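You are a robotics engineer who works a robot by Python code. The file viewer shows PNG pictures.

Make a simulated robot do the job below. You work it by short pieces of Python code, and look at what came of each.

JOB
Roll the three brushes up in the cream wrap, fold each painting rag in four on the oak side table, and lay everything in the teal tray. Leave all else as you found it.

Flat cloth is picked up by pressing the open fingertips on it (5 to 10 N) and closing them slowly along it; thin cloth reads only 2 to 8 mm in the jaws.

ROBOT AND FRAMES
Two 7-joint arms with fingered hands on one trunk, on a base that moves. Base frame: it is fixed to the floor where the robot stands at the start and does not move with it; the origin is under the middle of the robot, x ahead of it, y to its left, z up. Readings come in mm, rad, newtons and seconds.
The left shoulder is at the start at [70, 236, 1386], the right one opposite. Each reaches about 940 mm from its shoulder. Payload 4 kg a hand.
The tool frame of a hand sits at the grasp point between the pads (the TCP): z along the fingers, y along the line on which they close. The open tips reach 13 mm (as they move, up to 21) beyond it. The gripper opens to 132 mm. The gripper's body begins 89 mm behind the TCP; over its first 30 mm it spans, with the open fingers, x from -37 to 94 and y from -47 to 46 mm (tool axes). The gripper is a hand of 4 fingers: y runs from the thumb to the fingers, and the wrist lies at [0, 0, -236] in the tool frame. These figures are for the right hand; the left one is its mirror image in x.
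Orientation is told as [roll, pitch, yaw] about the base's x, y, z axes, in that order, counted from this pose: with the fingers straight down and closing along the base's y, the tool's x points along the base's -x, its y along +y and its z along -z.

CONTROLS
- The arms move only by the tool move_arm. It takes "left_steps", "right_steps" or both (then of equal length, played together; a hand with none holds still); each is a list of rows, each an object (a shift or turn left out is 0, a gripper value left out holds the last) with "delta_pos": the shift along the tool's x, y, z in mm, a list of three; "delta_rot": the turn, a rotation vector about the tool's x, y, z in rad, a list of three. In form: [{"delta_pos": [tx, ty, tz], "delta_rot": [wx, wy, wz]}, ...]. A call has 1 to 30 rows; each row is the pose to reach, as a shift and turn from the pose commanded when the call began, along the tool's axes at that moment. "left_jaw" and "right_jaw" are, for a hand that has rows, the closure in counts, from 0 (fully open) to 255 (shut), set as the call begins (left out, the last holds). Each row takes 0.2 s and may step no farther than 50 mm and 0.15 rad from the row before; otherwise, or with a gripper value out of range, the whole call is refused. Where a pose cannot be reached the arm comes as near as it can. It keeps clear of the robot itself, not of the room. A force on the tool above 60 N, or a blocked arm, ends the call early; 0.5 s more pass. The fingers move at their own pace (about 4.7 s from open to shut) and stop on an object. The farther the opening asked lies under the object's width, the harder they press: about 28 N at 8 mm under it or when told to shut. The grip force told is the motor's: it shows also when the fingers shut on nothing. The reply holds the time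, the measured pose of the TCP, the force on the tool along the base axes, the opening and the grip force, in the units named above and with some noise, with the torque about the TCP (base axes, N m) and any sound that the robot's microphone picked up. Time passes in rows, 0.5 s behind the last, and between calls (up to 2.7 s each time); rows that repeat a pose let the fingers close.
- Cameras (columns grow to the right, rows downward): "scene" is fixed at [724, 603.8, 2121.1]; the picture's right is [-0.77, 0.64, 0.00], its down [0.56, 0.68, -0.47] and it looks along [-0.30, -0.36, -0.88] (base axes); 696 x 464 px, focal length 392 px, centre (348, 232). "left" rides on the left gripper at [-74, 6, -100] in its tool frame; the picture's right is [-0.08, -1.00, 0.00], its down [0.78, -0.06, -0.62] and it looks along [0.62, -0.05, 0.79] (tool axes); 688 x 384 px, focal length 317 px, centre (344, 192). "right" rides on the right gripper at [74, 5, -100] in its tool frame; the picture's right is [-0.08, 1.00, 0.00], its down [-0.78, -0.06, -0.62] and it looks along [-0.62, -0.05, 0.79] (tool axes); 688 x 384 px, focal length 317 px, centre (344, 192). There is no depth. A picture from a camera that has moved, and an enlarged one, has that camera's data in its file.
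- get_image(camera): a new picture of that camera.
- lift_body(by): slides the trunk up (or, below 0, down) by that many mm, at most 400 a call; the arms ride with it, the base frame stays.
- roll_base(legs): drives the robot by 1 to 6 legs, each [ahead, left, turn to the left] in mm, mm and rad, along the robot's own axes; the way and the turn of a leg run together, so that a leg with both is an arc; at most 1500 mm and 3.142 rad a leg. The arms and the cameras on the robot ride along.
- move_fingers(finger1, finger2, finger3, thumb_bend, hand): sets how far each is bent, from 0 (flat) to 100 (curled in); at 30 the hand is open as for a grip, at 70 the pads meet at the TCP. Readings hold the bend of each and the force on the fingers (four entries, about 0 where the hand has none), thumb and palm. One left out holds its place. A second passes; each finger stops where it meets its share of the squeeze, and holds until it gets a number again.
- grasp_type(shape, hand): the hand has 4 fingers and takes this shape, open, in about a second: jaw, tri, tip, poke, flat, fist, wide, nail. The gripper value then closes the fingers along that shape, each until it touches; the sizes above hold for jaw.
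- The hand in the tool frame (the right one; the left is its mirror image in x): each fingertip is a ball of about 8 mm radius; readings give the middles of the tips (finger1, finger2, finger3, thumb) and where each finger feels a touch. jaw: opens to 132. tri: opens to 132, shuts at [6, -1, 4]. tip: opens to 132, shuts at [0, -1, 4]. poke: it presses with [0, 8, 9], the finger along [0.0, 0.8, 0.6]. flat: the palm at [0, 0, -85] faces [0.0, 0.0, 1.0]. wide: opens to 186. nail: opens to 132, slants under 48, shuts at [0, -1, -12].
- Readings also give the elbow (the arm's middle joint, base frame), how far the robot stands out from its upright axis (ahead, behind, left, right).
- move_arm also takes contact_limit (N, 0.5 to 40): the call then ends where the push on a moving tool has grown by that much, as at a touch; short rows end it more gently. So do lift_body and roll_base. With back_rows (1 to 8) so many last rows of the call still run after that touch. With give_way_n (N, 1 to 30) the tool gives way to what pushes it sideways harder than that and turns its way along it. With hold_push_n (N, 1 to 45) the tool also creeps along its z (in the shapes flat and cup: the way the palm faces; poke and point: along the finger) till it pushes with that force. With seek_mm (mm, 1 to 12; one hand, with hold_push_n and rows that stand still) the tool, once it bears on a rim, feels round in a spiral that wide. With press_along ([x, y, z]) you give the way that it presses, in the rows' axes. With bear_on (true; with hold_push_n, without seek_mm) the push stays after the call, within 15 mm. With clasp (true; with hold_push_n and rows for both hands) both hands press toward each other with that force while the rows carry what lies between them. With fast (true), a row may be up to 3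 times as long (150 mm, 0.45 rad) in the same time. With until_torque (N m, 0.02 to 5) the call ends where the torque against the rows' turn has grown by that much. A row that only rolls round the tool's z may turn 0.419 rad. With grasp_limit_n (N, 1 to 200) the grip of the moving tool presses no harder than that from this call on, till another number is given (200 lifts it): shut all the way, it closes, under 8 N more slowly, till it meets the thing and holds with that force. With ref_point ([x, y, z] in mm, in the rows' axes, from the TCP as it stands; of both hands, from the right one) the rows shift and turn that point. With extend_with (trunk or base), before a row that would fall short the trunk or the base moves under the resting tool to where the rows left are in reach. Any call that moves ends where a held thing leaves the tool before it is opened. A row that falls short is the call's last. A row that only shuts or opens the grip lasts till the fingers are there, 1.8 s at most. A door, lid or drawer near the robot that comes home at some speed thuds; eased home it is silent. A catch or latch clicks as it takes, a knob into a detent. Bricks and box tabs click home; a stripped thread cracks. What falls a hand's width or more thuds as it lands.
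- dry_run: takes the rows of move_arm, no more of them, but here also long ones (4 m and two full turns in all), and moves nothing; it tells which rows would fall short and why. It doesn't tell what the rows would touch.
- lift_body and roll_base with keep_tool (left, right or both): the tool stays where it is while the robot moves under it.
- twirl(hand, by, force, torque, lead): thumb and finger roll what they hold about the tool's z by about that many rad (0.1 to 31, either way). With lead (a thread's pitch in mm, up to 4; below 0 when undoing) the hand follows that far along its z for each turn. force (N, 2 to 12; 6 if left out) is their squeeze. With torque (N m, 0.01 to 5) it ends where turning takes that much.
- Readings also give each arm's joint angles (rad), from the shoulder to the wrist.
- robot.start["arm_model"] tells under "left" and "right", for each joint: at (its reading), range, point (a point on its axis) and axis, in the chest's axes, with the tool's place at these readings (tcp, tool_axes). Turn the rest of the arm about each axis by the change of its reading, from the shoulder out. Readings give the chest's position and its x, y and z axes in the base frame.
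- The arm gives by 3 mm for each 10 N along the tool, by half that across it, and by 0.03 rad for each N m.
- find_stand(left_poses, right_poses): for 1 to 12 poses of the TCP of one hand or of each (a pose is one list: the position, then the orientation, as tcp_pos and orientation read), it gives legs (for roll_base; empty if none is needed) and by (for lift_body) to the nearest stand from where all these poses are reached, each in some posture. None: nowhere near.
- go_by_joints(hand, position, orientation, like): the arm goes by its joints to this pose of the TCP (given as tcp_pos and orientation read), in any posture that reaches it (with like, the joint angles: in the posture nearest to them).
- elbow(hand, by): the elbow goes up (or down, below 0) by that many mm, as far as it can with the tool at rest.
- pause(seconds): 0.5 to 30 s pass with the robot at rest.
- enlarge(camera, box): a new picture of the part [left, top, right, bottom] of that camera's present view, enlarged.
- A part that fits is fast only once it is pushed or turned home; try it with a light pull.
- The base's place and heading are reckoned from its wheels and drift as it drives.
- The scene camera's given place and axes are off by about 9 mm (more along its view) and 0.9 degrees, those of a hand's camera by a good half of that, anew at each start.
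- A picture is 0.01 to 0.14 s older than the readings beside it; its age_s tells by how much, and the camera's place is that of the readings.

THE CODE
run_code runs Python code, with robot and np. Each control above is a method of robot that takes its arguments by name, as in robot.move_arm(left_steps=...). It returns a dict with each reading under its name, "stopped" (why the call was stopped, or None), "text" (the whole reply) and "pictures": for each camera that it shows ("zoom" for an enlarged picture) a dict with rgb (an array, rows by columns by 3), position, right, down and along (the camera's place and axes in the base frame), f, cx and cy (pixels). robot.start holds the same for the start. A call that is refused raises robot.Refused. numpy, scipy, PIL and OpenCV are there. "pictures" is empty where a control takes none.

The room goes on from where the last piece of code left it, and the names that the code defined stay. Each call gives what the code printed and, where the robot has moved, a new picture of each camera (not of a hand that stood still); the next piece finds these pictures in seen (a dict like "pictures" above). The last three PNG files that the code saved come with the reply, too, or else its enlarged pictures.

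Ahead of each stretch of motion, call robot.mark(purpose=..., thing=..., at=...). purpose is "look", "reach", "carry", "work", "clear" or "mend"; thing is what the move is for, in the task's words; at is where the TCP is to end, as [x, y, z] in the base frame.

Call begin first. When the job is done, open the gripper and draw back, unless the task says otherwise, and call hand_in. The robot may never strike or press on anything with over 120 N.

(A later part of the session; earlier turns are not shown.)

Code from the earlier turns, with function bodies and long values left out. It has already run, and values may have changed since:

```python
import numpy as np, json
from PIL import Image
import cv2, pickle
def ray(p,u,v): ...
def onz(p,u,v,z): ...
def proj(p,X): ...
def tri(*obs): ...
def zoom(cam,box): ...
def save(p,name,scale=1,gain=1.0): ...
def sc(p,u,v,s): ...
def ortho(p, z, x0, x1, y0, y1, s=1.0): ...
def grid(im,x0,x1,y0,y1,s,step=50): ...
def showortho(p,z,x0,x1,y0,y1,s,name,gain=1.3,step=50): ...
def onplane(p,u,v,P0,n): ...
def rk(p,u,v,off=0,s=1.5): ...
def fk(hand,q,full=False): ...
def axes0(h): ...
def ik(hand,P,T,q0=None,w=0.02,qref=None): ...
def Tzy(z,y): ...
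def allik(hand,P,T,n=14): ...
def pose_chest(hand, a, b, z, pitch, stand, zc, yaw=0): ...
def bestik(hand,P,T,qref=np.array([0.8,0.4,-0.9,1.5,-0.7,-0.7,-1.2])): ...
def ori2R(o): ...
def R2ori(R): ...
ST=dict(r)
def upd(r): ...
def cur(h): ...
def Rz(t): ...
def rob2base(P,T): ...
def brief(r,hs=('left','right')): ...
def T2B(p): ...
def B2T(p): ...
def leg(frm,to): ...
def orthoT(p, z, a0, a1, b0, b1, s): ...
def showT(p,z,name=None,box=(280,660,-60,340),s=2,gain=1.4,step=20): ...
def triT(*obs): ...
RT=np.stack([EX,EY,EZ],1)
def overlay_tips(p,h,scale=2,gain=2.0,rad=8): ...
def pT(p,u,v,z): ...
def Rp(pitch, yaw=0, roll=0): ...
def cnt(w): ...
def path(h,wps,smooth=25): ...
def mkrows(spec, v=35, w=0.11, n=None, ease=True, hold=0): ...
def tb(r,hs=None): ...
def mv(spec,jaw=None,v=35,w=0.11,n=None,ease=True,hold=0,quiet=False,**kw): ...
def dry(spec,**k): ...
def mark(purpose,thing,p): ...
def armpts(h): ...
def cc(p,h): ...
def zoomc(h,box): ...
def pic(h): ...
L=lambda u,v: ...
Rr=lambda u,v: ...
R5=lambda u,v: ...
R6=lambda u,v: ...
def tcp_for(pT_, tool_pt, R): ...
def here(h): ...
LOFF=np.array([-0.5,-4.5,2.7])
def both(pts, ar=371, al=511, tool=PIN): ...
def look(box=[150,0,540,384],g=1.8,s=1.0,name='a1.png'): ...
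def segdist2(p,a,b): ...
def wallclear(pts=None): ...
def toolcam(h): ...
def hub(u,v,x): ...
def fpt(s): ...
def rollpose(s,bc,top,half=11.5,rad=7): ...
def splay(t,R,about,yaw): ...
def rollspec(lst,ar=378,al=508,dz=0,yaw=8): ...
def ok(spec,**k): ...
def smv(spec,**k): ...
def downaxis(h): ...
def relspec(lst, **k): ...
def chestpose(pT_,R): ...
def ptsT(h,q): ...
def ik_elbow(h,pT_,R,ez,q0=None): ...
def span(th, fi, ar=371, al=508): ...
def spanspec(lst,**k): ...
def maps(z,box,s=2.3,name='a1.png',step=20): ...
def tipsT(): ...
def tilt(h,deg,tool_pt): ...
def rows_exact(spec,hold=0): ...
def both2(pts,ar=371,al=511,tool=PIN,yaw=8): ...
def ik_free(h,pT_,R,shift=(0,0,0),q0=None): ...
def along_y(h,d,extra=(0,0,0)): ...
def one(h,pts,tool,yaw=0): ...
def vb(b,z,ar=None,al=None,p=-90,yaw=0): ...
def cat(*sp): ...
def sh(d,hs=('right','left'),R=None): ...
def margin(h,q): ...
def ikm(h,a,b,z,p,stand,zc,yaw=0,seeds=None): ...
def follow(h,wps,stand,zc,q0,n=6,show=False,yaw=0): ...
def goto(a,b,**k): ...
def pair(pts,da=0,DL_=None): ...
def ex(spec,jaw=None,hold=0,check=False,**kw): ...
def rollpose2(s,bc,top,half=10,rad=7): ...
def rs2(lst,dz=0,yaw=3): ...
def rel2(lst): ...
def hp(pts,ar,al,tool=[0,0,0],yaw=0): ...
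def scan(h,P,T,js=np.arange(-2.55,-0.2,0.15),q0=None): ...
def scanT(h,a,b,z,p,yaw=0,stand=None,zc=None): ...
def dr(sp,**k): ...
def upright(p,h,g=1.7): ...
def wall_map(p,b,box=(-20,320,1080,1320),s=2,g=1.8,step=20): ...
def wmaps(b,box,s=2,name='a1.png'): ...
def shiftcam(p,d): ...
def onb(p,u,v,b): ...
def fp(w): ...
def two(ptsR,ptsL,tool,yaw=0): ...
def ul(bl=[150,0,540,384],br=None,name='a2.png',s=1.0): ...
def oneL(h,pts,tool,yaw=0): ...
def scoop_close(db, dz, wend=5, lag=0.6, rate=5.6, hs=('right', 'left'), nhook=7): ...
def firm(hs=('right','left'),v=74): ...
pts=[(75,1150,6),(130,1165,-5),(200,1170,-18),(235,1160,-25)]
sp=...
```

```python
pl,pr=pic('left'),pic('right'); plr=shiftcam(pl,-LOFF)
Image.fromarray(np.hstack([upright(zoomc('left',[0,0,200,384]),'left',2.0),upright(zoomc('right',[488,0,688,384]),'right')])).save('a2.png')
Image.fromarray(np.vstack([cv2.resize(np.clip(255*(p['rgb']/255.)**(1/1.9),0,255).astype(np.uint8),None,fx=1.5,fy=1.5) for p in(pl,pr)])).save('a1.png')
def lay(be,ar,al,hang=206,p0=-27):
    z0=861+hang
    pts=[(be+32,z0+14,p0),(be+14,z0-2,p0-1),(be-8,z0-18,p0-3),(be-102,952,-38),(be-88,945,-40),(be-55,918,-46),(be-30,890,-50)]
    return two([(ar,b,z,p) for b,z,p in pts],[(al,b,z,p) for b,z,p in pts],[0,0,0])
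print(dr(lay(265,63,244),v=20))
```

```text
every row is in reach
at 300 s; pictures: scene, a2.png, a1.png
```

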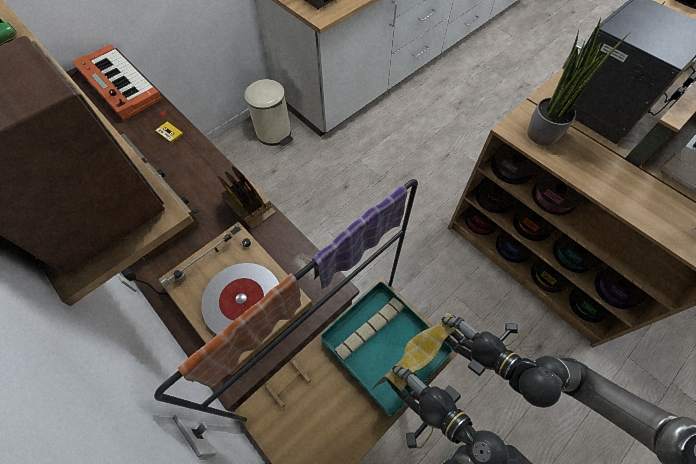

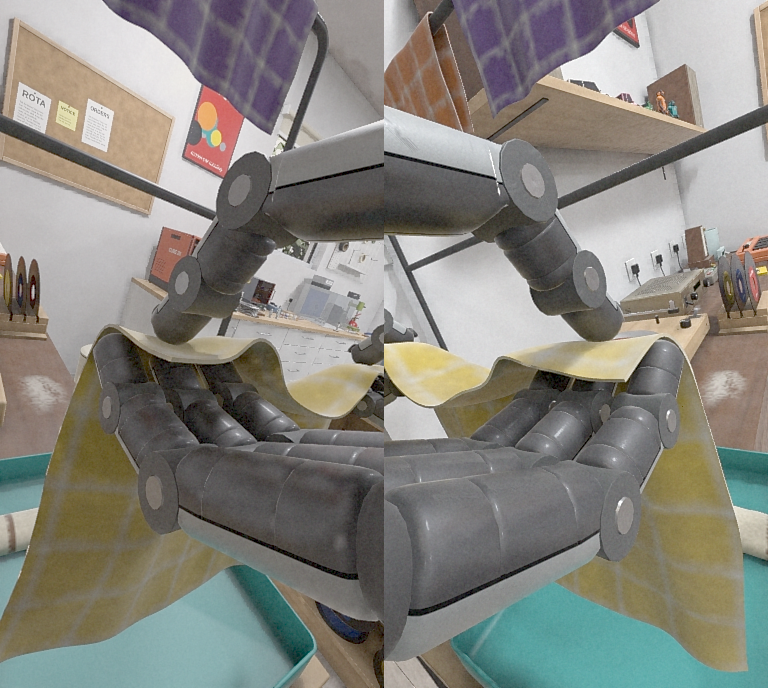

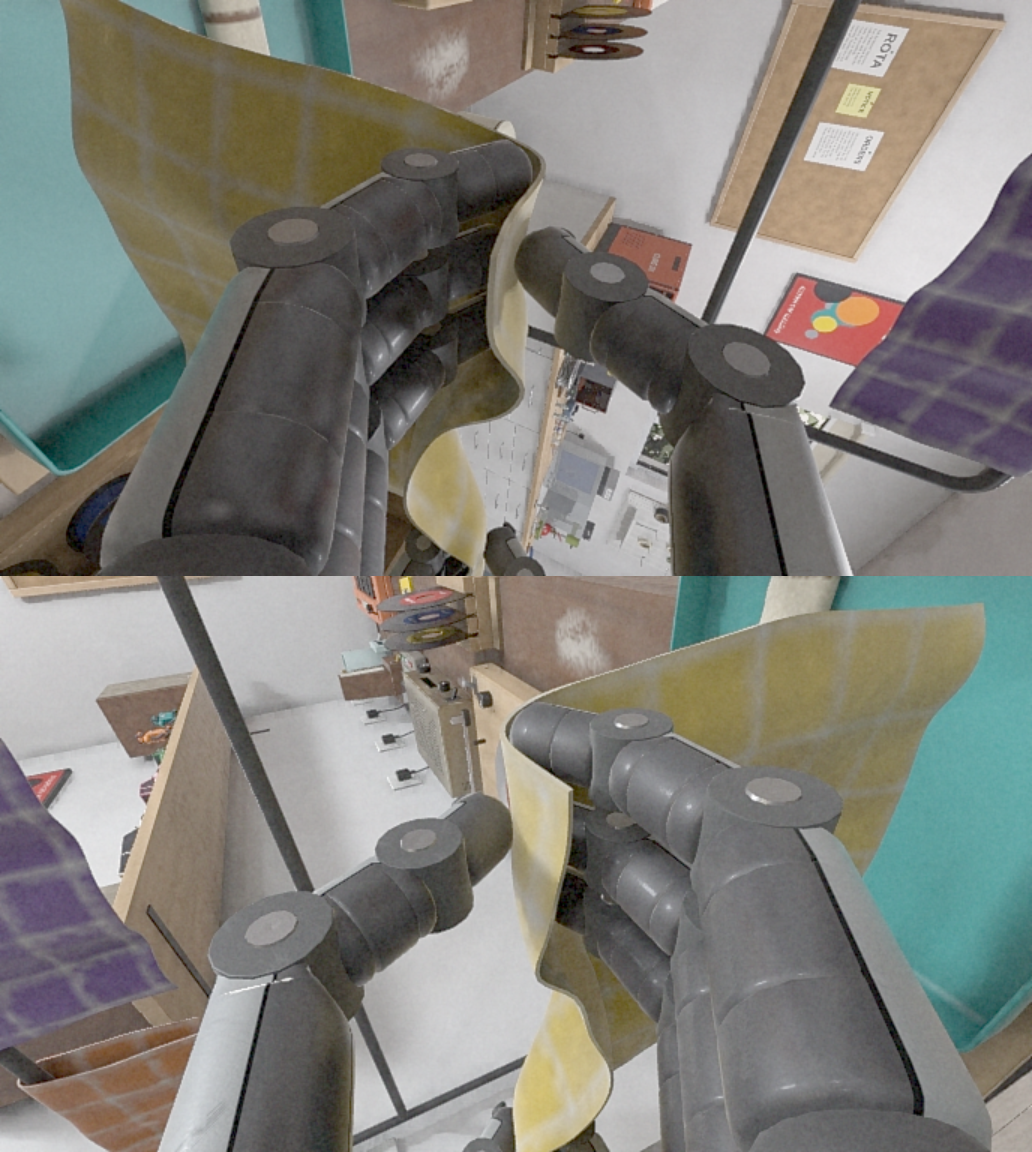

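```python
for b in(200,215,230): print(onb(pr,656,19,b),onb(plr,43,0,b))
mark('carry','yellow rag',[363,235,1160])
b0=B2T(ST['robot x, y, heading'][:2]+[0])
r=goto(b0[0]+299,b0[1])
ul([0,0,688,384],s=1.2);
```

```text
[ 49.3 200.  907.7] [273.  200.  935.6]
[ 43.  215.  940.7] [277.8 215.  966. ]
[ 36.7 230.  973.7] [282.6 230.  996.4]
left t=302.3 T=[ 540.6  232.3 1162.4] pitch=-24.8 F=[ 0.3 -0.9 -0.6] w=12.6 g=0.0 ff=[0.0, 0.0, 0.1, 0.1, 0.1, 0.1] q=[ 0.65 -0.07 -0.3   2.13 -1.03 -1.76 -1.9 ] el=[679. 565. 985.]
right t=302.3 T=[ 363.3  237.3 1160.1] pitch=-24.7 F=[-0.8  0.7  0.2] w=14.4 g=0.0 ff=[0.0, 0.0, 0.0, 0.0, 0.0, 0.0] q=[ 0.62  0.24 -0.44  2.27 -0.34 -1.72 -2.3 ] el=[170. 561. 982.]
base [465.6 860.    0. ] -1.506
at 303 s; pictures: scene, right, left, a2.png
```

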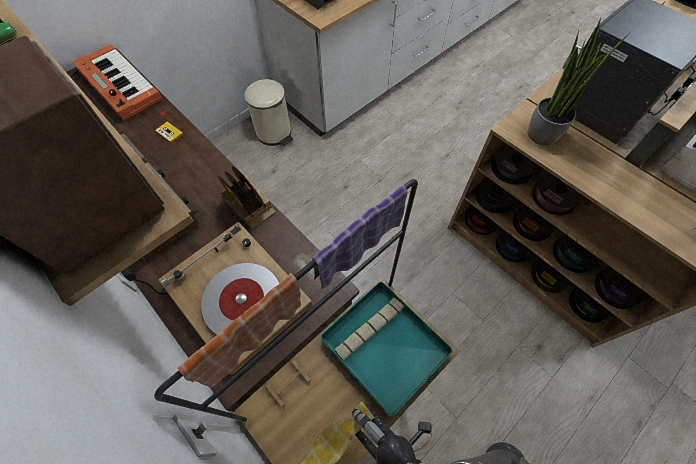

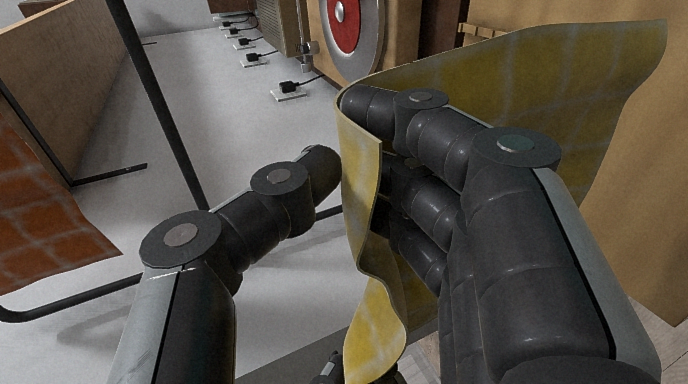

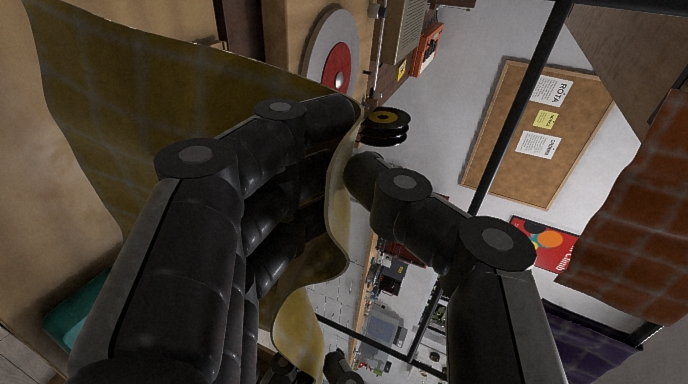

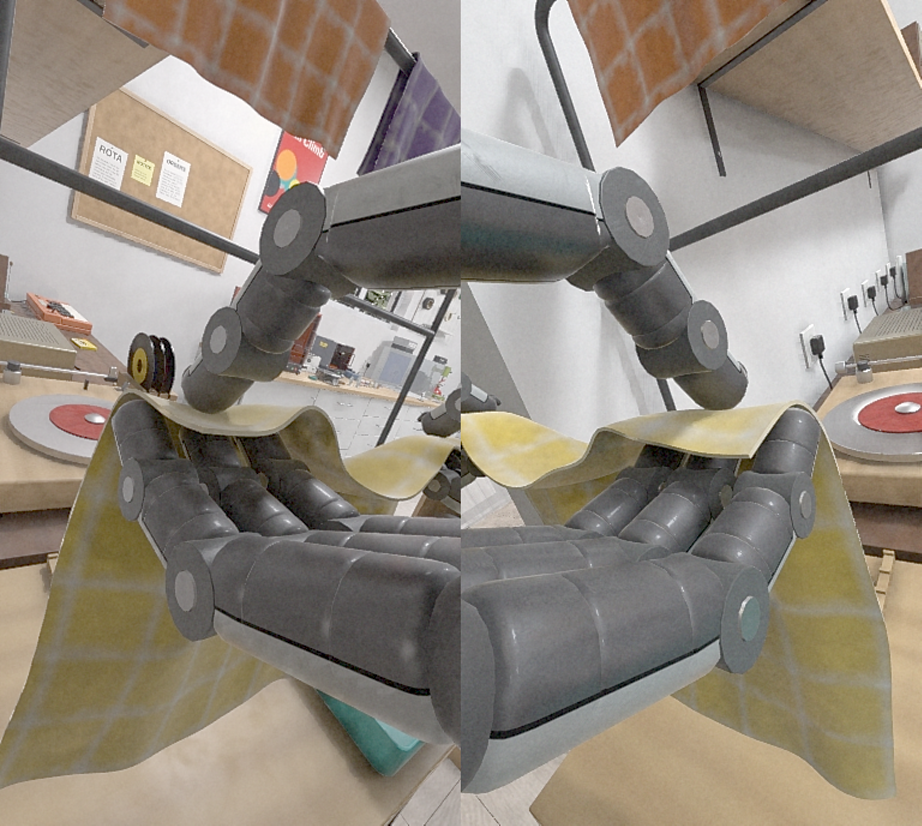

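```python
mark('work','yellow rag',[361,236,888])
be=262; z0=861+206
pts=[(be+25,z0+40,-27),(be+32,z0+14,-28),(be+14,z0-2,-29),(be-8,z0-18,-31),(be-102,953,-38)]
sp=two([(361,b,z,p) for b,z,p in pts],[(543,b,z,p) for b,z,p in pts],[0,0,0])
r=smv(sp,v=15,w=0.07); print(wallclear())
ul([0,0,688,384],s=1.2);
```

```text
right t=308.5 T=[362.4 158.4 952.8] pitch=-37.9 F=[-0.3  0.3  0. ] w=14.1 g=0.1 ff=[0.0, 0.0, 0.0, 0.0, 0.0, 0.1] q=[ 0.58  0.41 -0.63  1.83 -0.39 -1.33 -2.02] el=[120. 581. 983.]
left t=308.5 T=[544.5 154.2 955.4] pitch=-38.1 F=[ 0.4 -0.7 -0.5] w=12.6 g=0.0 ff=[0.0, 0.0, 0.0, 0.0, 0.1, 0.0] q=[ 0.89  0.39 -0.93  1.69 -0.8  -1.25 -1.4 ] el=[ 822.  534. 1049.]
118.8
at 309 s; pictures: scene, right, left, a2.png
```

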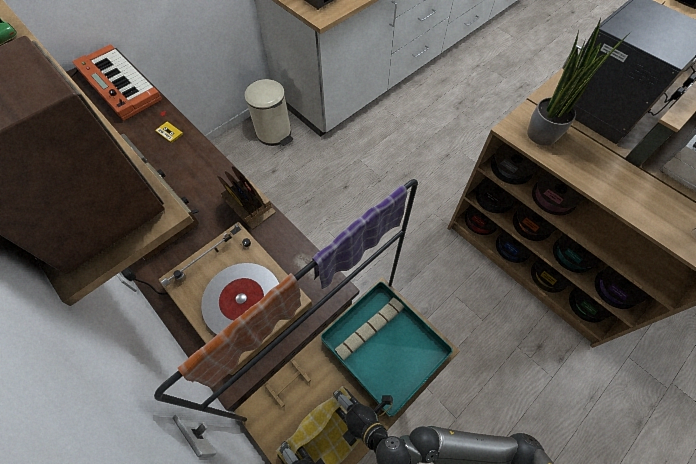

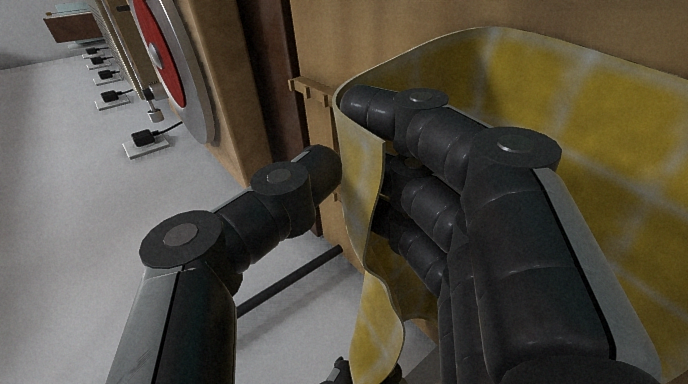

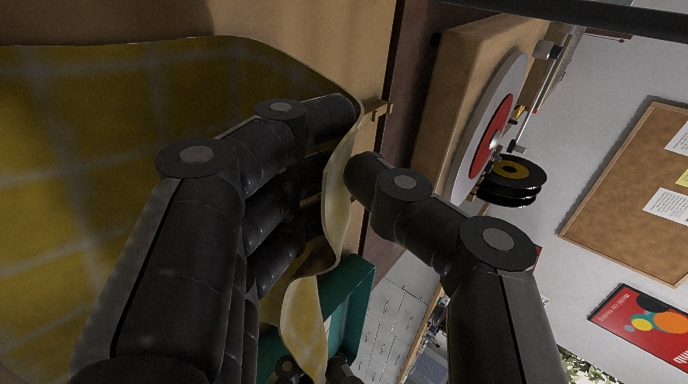

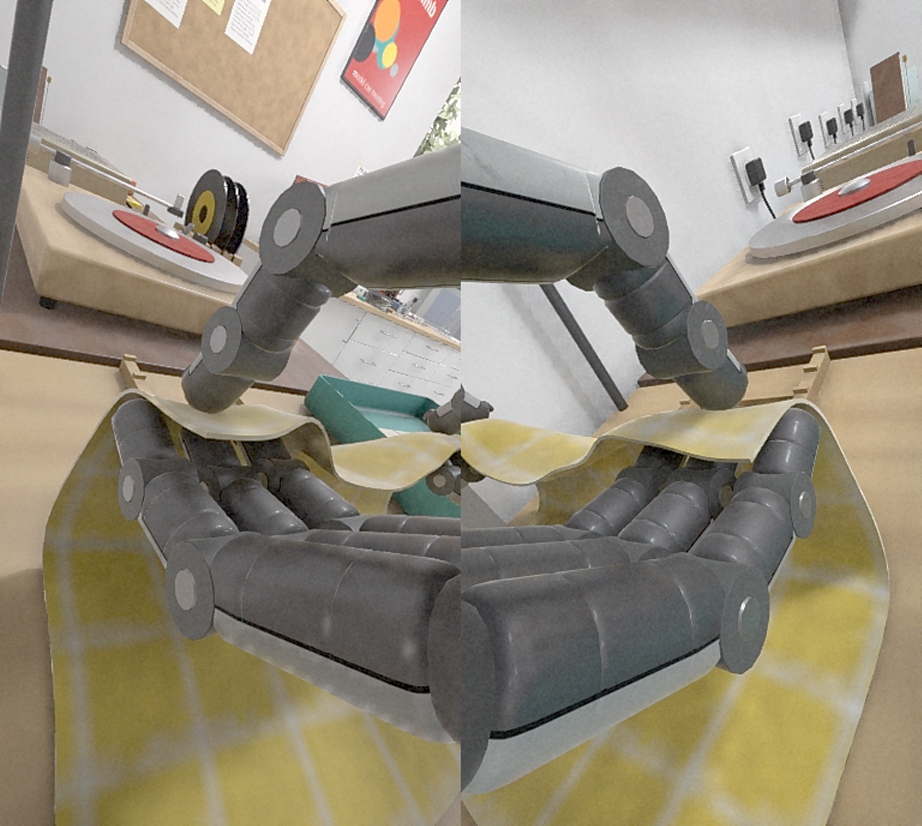

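```python
s=zoom('scene',[260,370,400,464]); showT(s,826,name='a3.png',box=(290,620,80,330),s=2.5,gain=1.5)
pts=[(be-86,946,-40),(be-55,922,-46),(be-34,896,-50)]
sp=two([(361,b,z,p) for b,z,p in pts],[(543,b,z,p) for b,z,p in pts],[0,0,0])
r=smv(sp,v=13,w=0.07)
ul([0,0,688,384],s=1.2); maps(864,(300,610,120,330),s=2.2);
```

```text
right t=310.8 T=[360.8 228.4 895.5] pitch=-50.2 F=[-0.2  0.1  0.4] w=14.1 g=0.0 ff=[0.0, 0.0, 0.1, 0.1, 0.0, 0.1] q=[ 0.34  0.2  -0.35  1.92 -0.6  -1.51 -2.13] el=[181. 642. 928.]
left t=310.8 T=[542.7 223.8 898.2] pitch=-49.9 F=[ 0.3 -0.9 -0.2] w=12.6 g=0.1 ff=[0.0, 0.1, 0.1, 0.1, 0.0, 0.0] q=[ 0.58  0.16 -0.52  1.73 -1.21 -1.48 -1.43] el=[752. 590. 968.]
at 311 s; pictures: scene, right, left, a3.png, a2.png, a1.png
```

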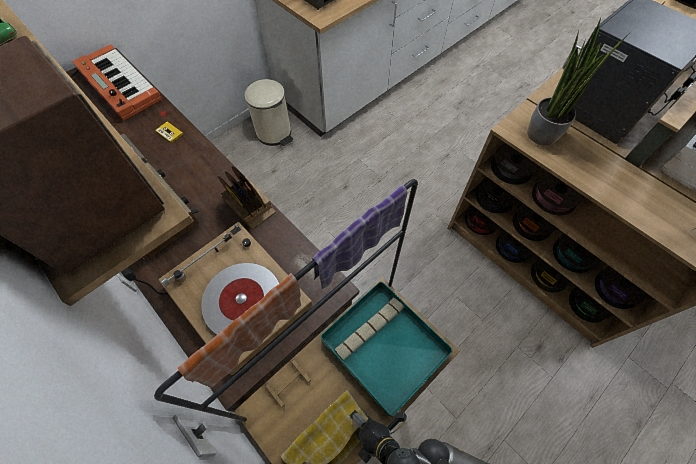

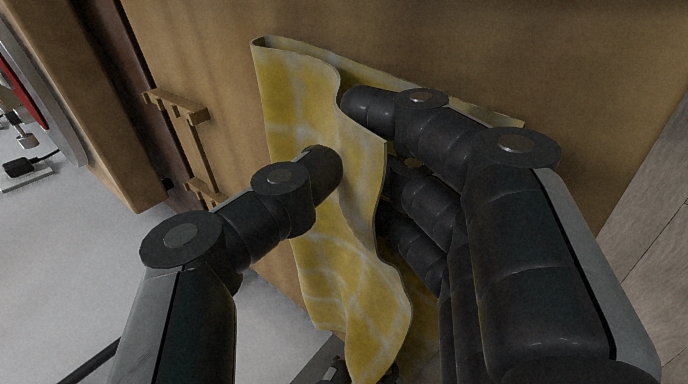

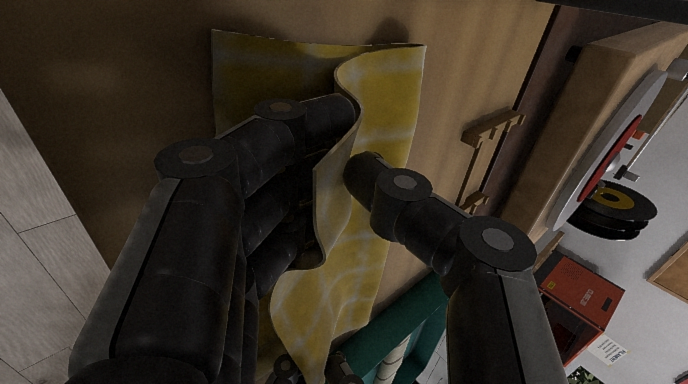

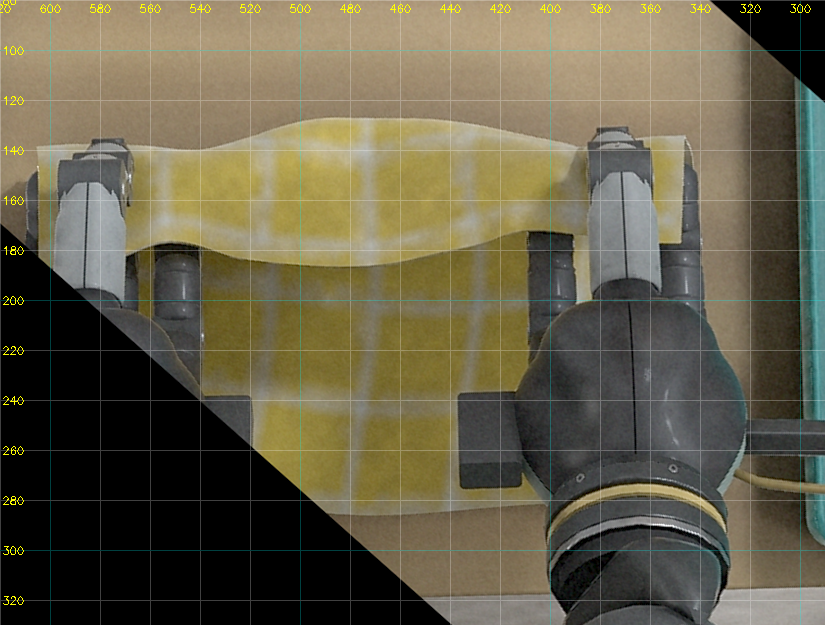

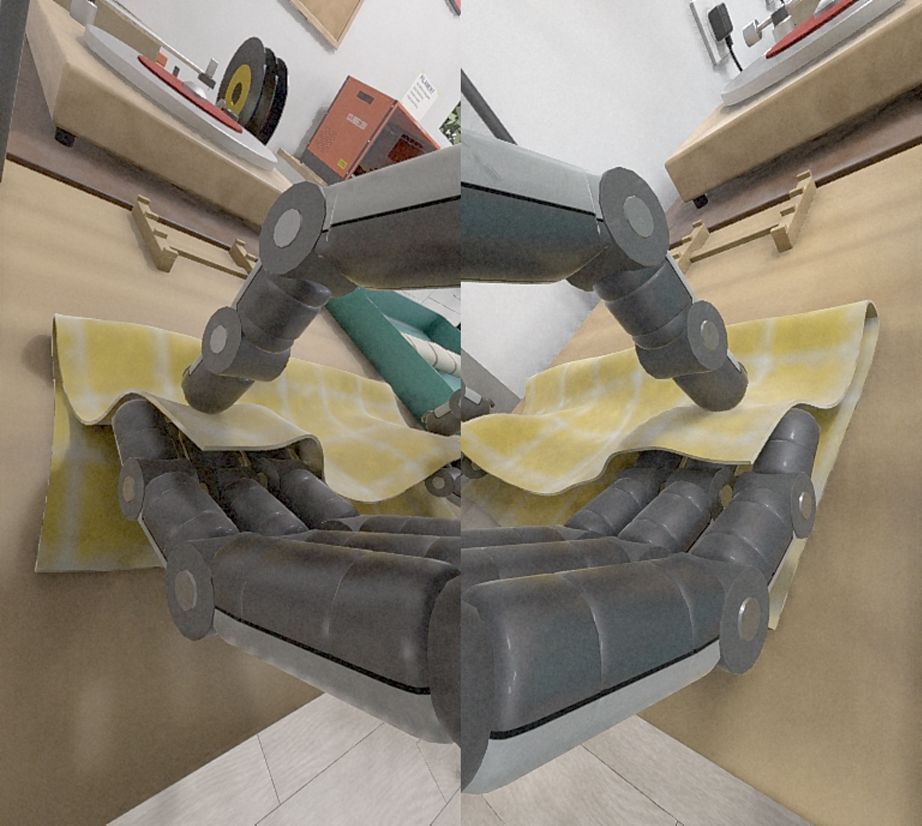

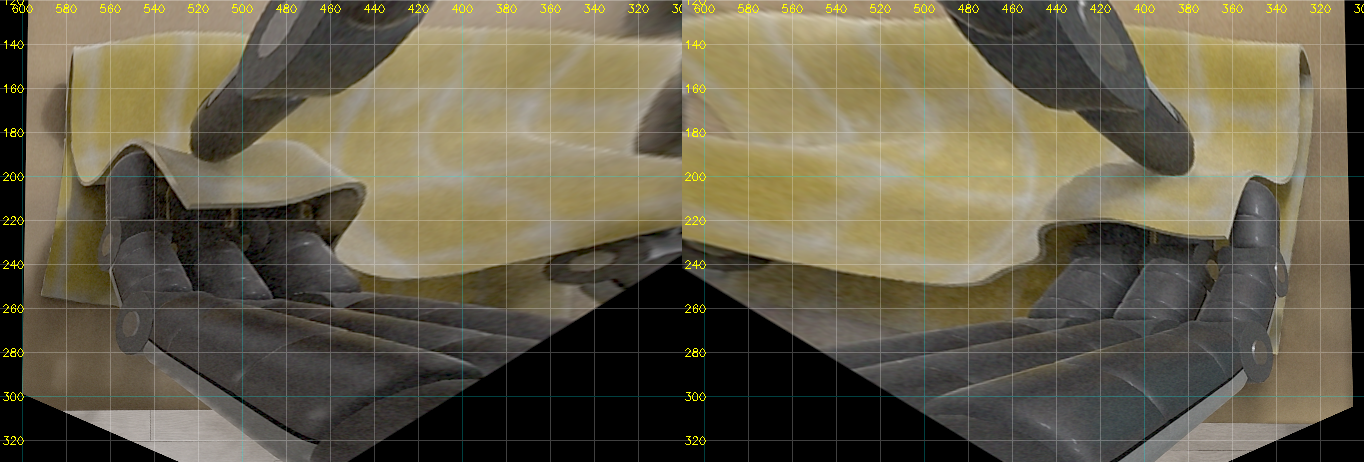

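```python
zl=zoomc('left',[190,10,450,155]); zr=zoomc('right',[240,20,540,187])
f=lambda p,g:cv2.resize(np.clip(255*(p['rgb']/255.)**(1/g),0,255).astype(np.uint8),None,fx=1.6,fy=1.6,interpolation=cv2.INTER_CUBIC)
Image.fromarray(np.vstack([f(zl,2.3),f(zr,1.7)])).save('a1.png')
s=zoom('scene',[260,370,400,464]); showT(s,830,name='a3.png',box=(290,620,80,330),s=2.8,gain=1.5)
```

```text
at 311 s; pictures: a1.png, a3.png
```

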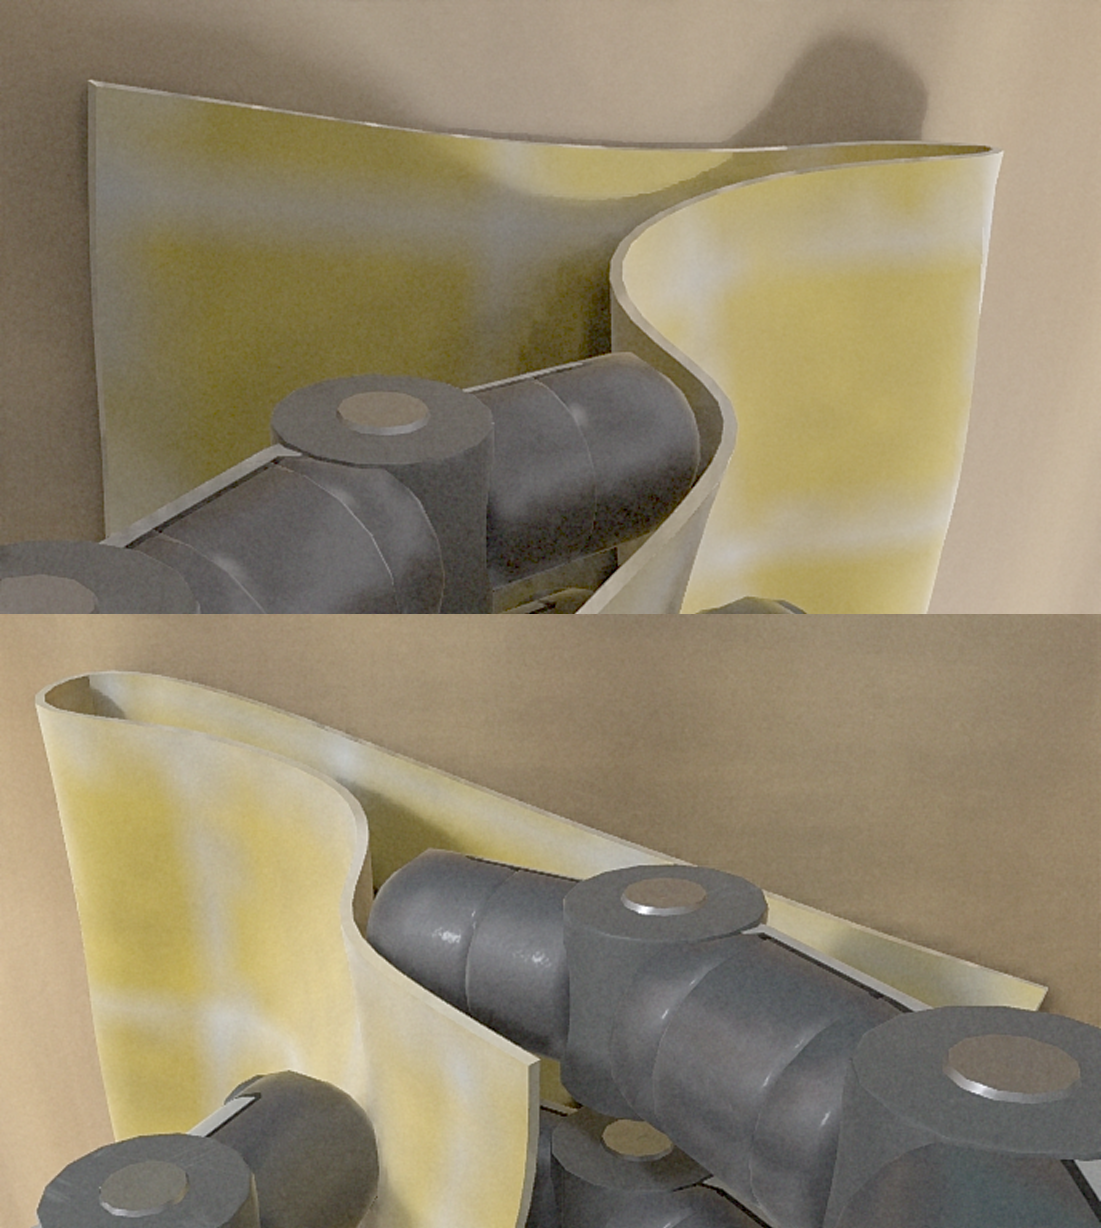

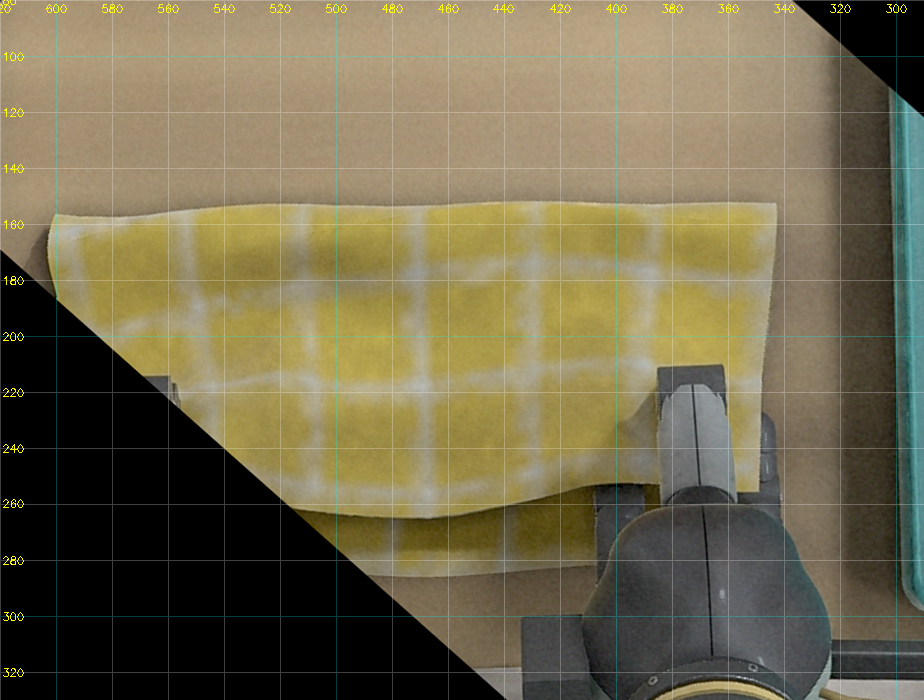

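```python
mark('mend','yellow rag',[362,138,950])
pts=[(205,924,-46),(170,946,-41),(138,950,-38)]
sp=two([(361+0.5*i,b,z,p) for i,(b,z,p) in enumerate(pts)],[(546+4*i,b,z,p) for i,(b,z,p) in enumerate(pts)],[0,0,0])
r=smv(sp,v=14,w=0.07); print(wallclear())
s=zoom('scene',[260,370,400,464]); showT(s,826,name='a3.png',box=(290,620,80,330),s=2.5,gain=1.5)
ul([0,0,688,384],s=1.2); maps(864,(300,610,60,300),s=2.2);
```

```text
right t=313.4 T=[361.5 137.5 950.2] pitch=-38.1 F=[-0.7  0.2  0.1] w=14.1 g=0.0 ff=[0.0, 0.0, 0.0, 0.1, 0.0, 0.0] q=[ 0.61  0.38 -0.63  1.76 -0.35 -1.29 -2.06] el=[127. 573. 988.]
left t=313.4 T=[553.  133.3 953.3] pitch=-38.0 F=[ 0.2 -0.7 -0.6] w=12.6 g=0.1 ff=[0.0, 0.1, 0.0, 0.0, 0.0, 0.1] q=[ 0.92  0.4  -0.95  1.63 -0.72 -1.18 -1.48] el=[ 826.  531. 1056.]
96.0
at 313 s; pictures: scene, right, left, a3.png, a2.png, a1.png
```

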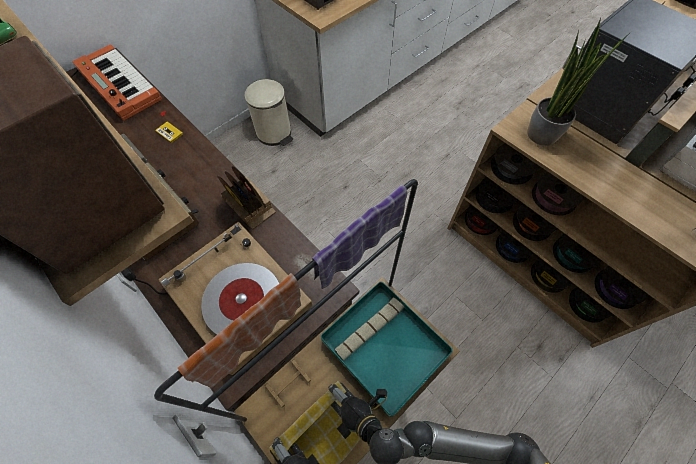

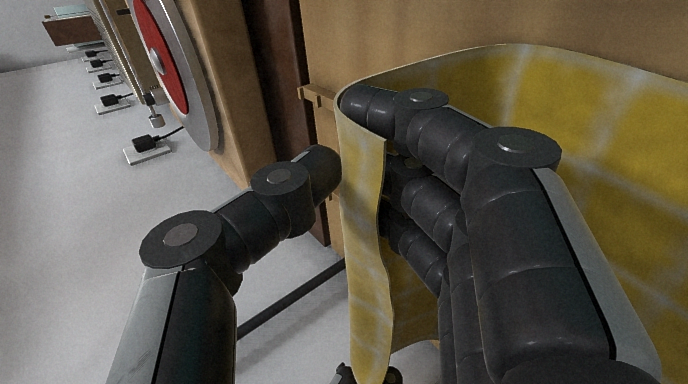

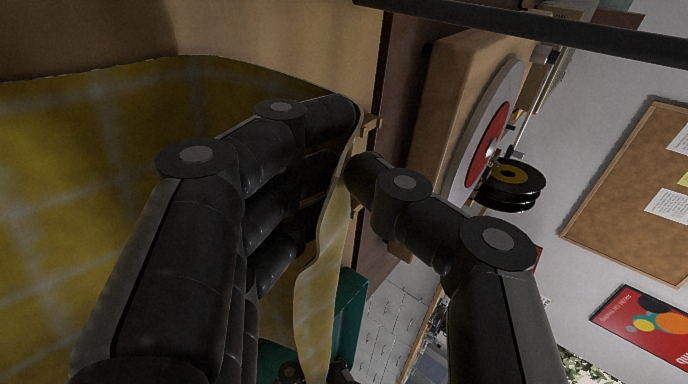

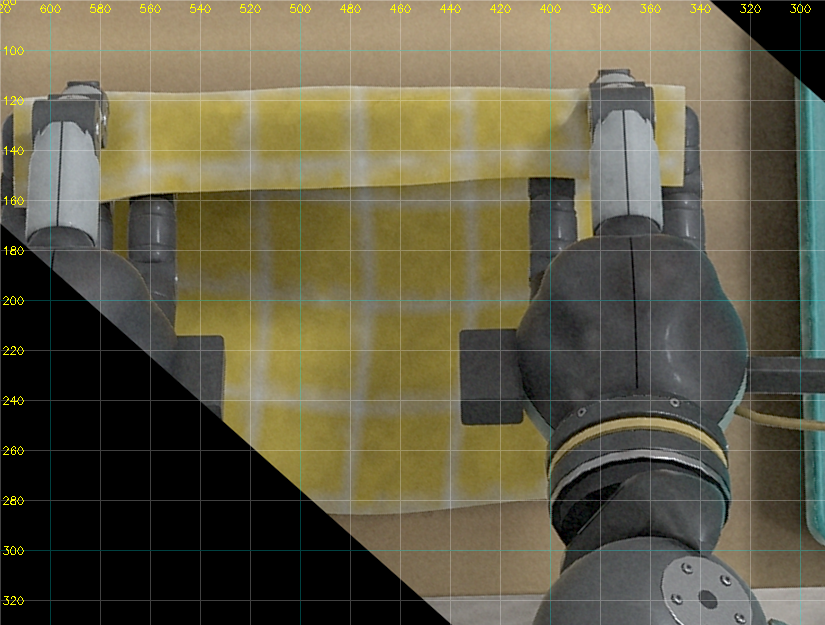

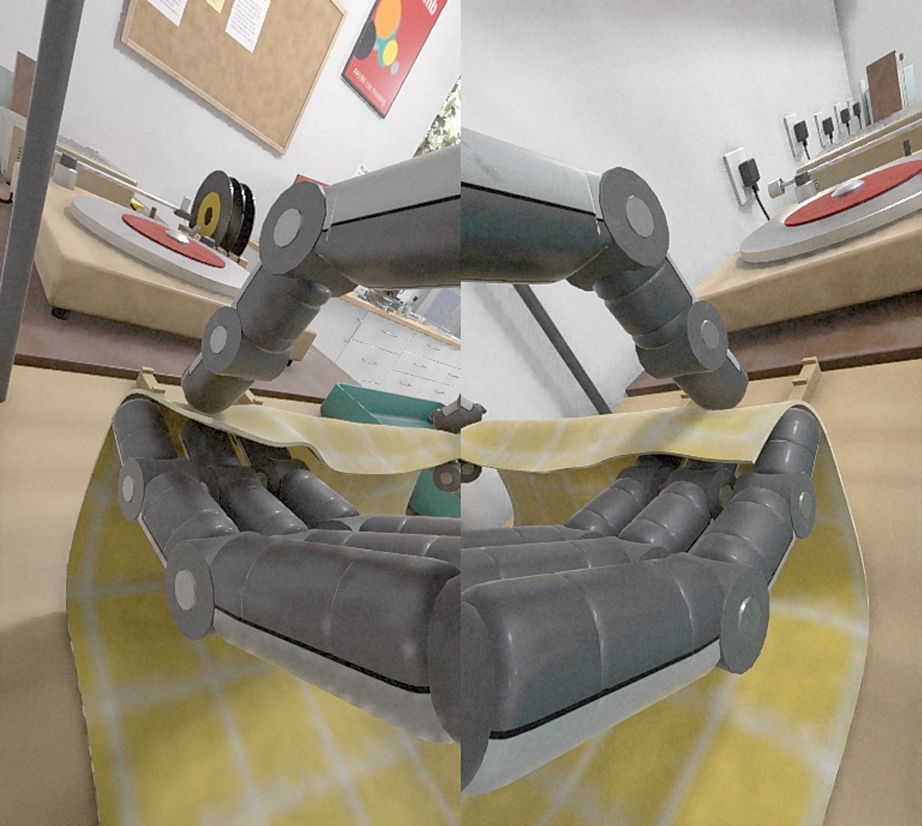

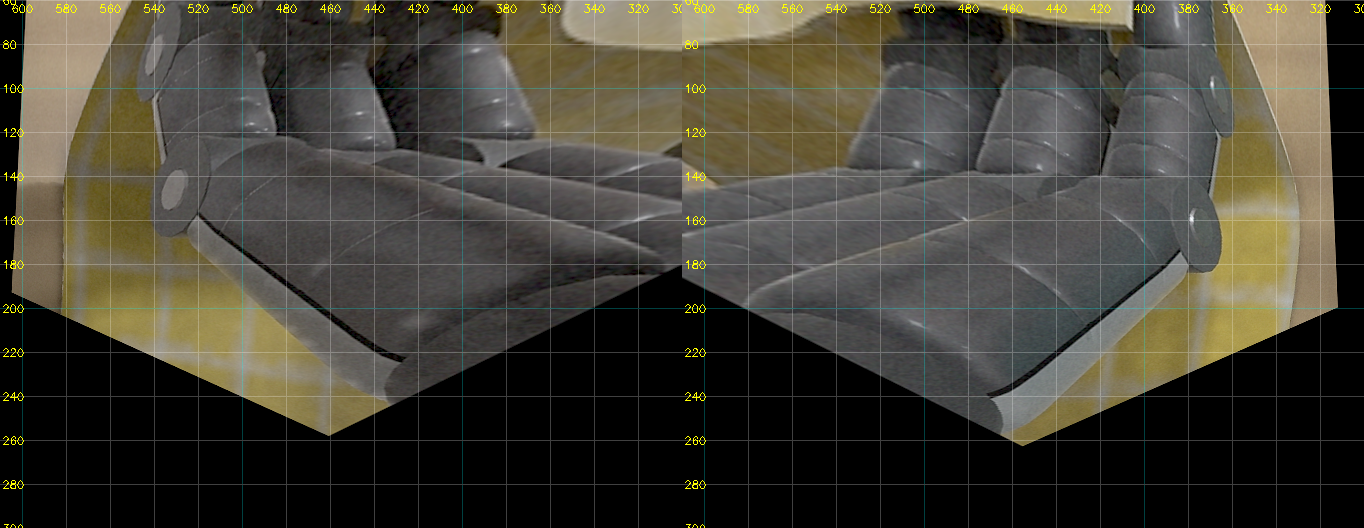

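```python
mark('work','yellow rag',[364,243,892])
sp=two([(362,143,934,-40),(362,172,922,-44),(363,212,904,-48),(364,240,893,-50)],[(553.5,136,932,-40),(553.5,160,920,-44),(554,198,903,-48),(555,224,893,-50)],[0,0,0])
r=smv(sp,v=11,w=0.07)
s=zoom('scene',[260,370,400,464]); showT(s,830,name='a3.png',box=(290,620,80,330),s=2.5,gain=1.5)
ul([0,0,688,384],s=1.2); maps(866,(300,610,100,320),s=2.2);
```

```text
right t=316.4 T=[363.9 240.6 893.3] pitch=-50.1 F=[-0.4  0.   0.4] w=14.1 g=0.1 ff=[0.1, 0.0, 0.0, 0.0, 0.0, 0.0] q=[ 0.32  0.22 -0.38  1.95 -0.58 -1.51 -2.11] el=[173. 649. 927.]
left t=316.4 T=[554.6 220.2 895.4] pitch=-50.0 F=[-0.  -0.8 -0.5] w=12.6 g=0.1 ff=[0.1, 0.0, 0.0, 0.1, 0.0, 0.0] q=[ 0.6   0.2  -0.53  1.73 -1.23 -1.43 -1.39] el=[765. 587. 973.]
at 316 s; pictures: scene, right, left, a3.png, a2.png, a1.png
```

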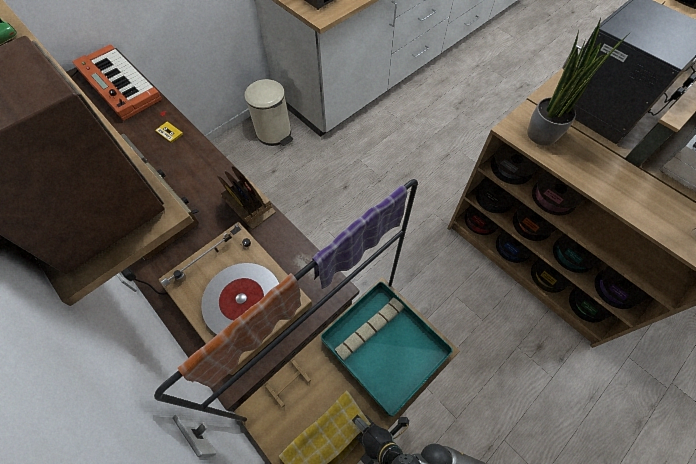

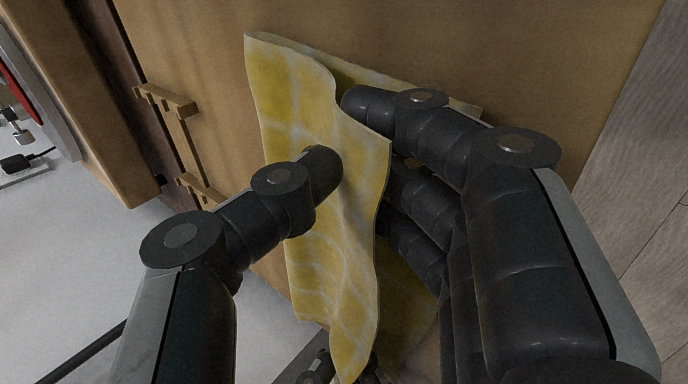

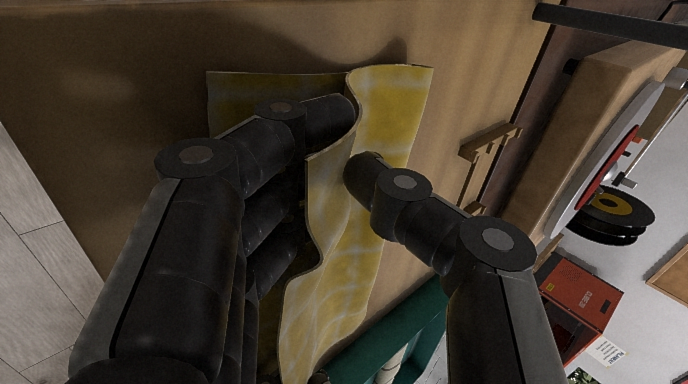

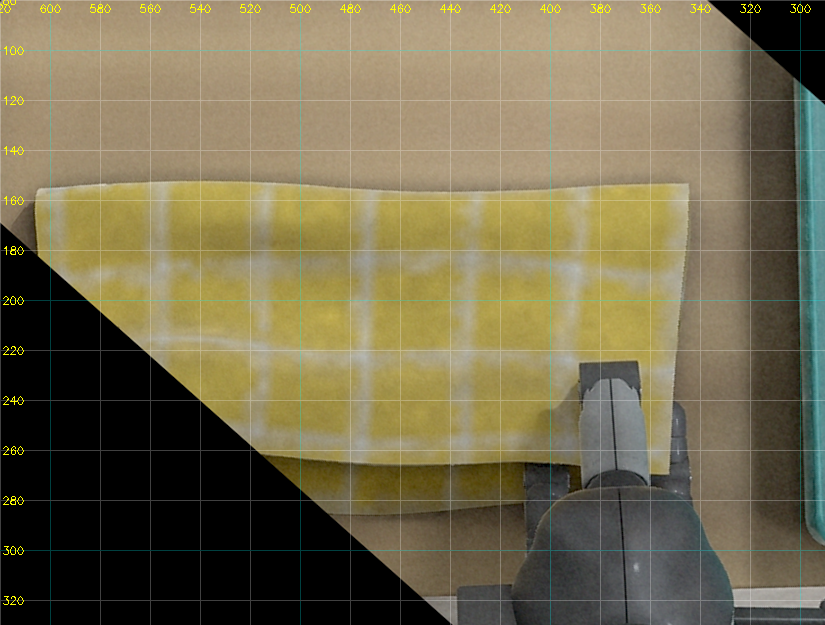

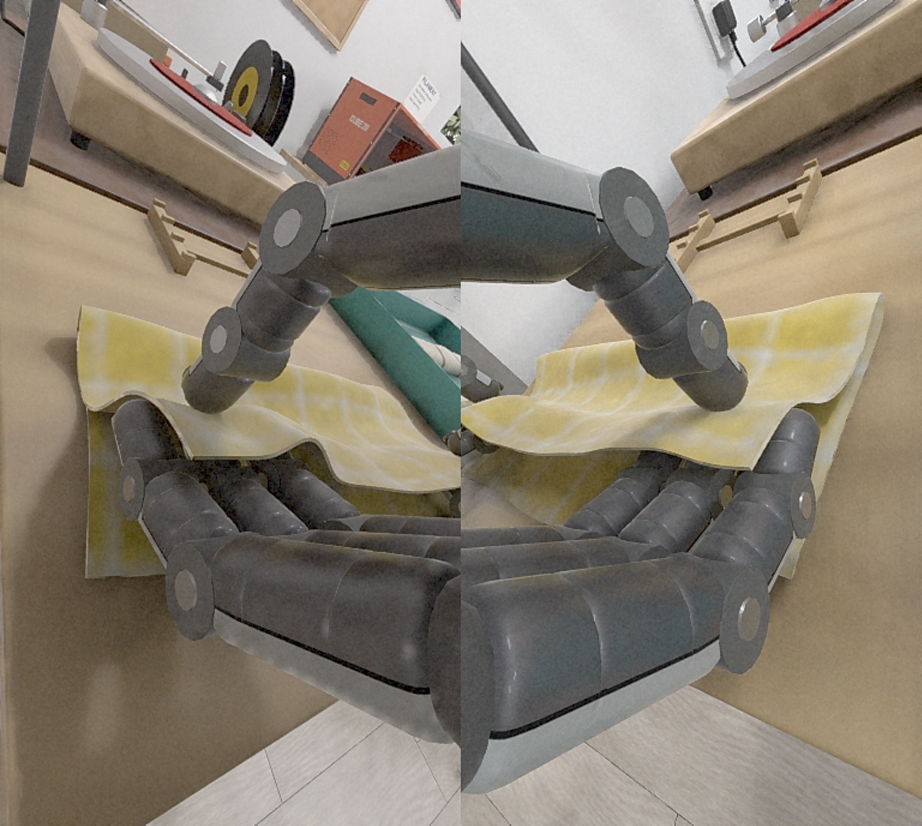

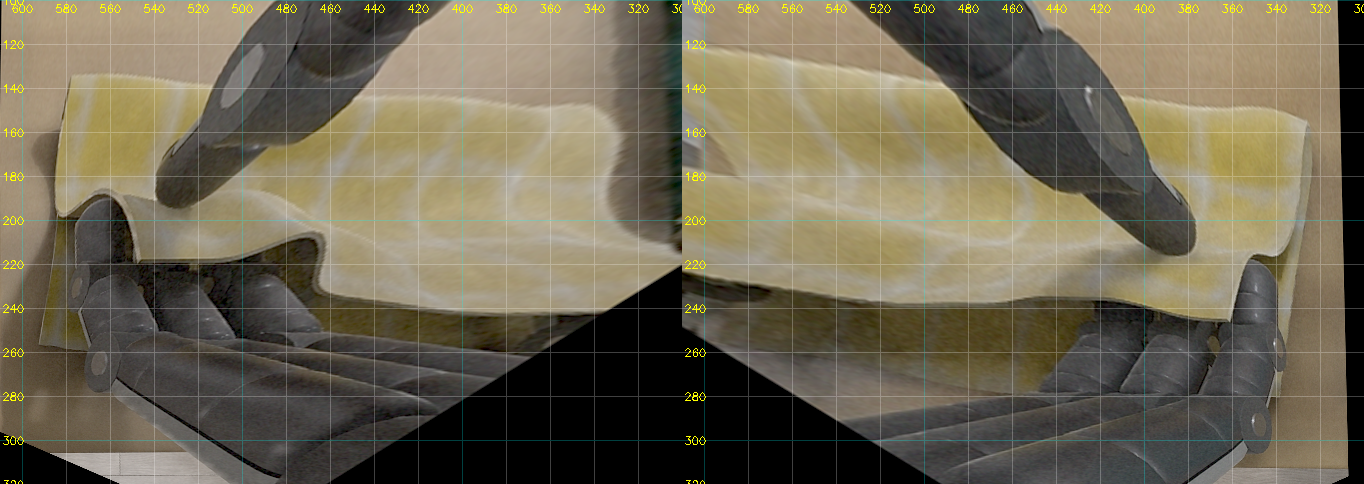

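```python
mark('clear','yellow rag',[364,305,935])
def release(db=(2,6,14,25,37,48,57,63,66),dz=(1,2.5,3.5,4,5,8,16,28,42),dp=(0,0,-1,-3,-5,-7,-9,-11,-12),w=22,hs=('right','left'),yaw=0):
    sp={}
    for h in hs:
        P,R=cur(h); P=B2T(P); z=RT.T@R[:,2]; p=np.degrees(np.arctan2(z[2],-z[1]))
        sp[h]=[(P+[0,b_,z_],Rp(p+p_,yaw)) for b_,z_,p_ in zip(db,dz,dp)]
    return ex(sp,jaw={h:w for h in hs},check=True,grasp_limit_n=10)
r=release()
s=zoom('scene',[260,370,400,464]); showT(s,830,name='a3.png',box=(290,620,80,330),s=2.5,gain=1.5)
maps(867,(300,610,100,320),s=2.2);
```

```text
right t=320.9 T=[364.2 307.3 934.7] pitch=-61.6 F=[-0.2 -0.1  0.4] w=22.6 g=0.2 ff=[0.1, 0.0, 0.0, 0.0, 0.1, 0.0] q=[ 0.23 -0.15 -0.14  2.12 -0.59 -1.93 -2.46] el=[294. 678. 915.]
left t=320.9 T=[554.8 286.4 938.6] pitch=-61.8 F=[ 0.1 -0.2 -0.6] w=22.9 g=0.1 ff=[0.1, 0.0, 0.0, 0.1, 0.1, 0.0] q=[ 1.85  0.38 -1.97  1.92 -1.15 -0.35 -0.09] el=[ 817.  480. 1321.]
at 321 s; pictures: scene, right, left, a3.png, a1.png
```

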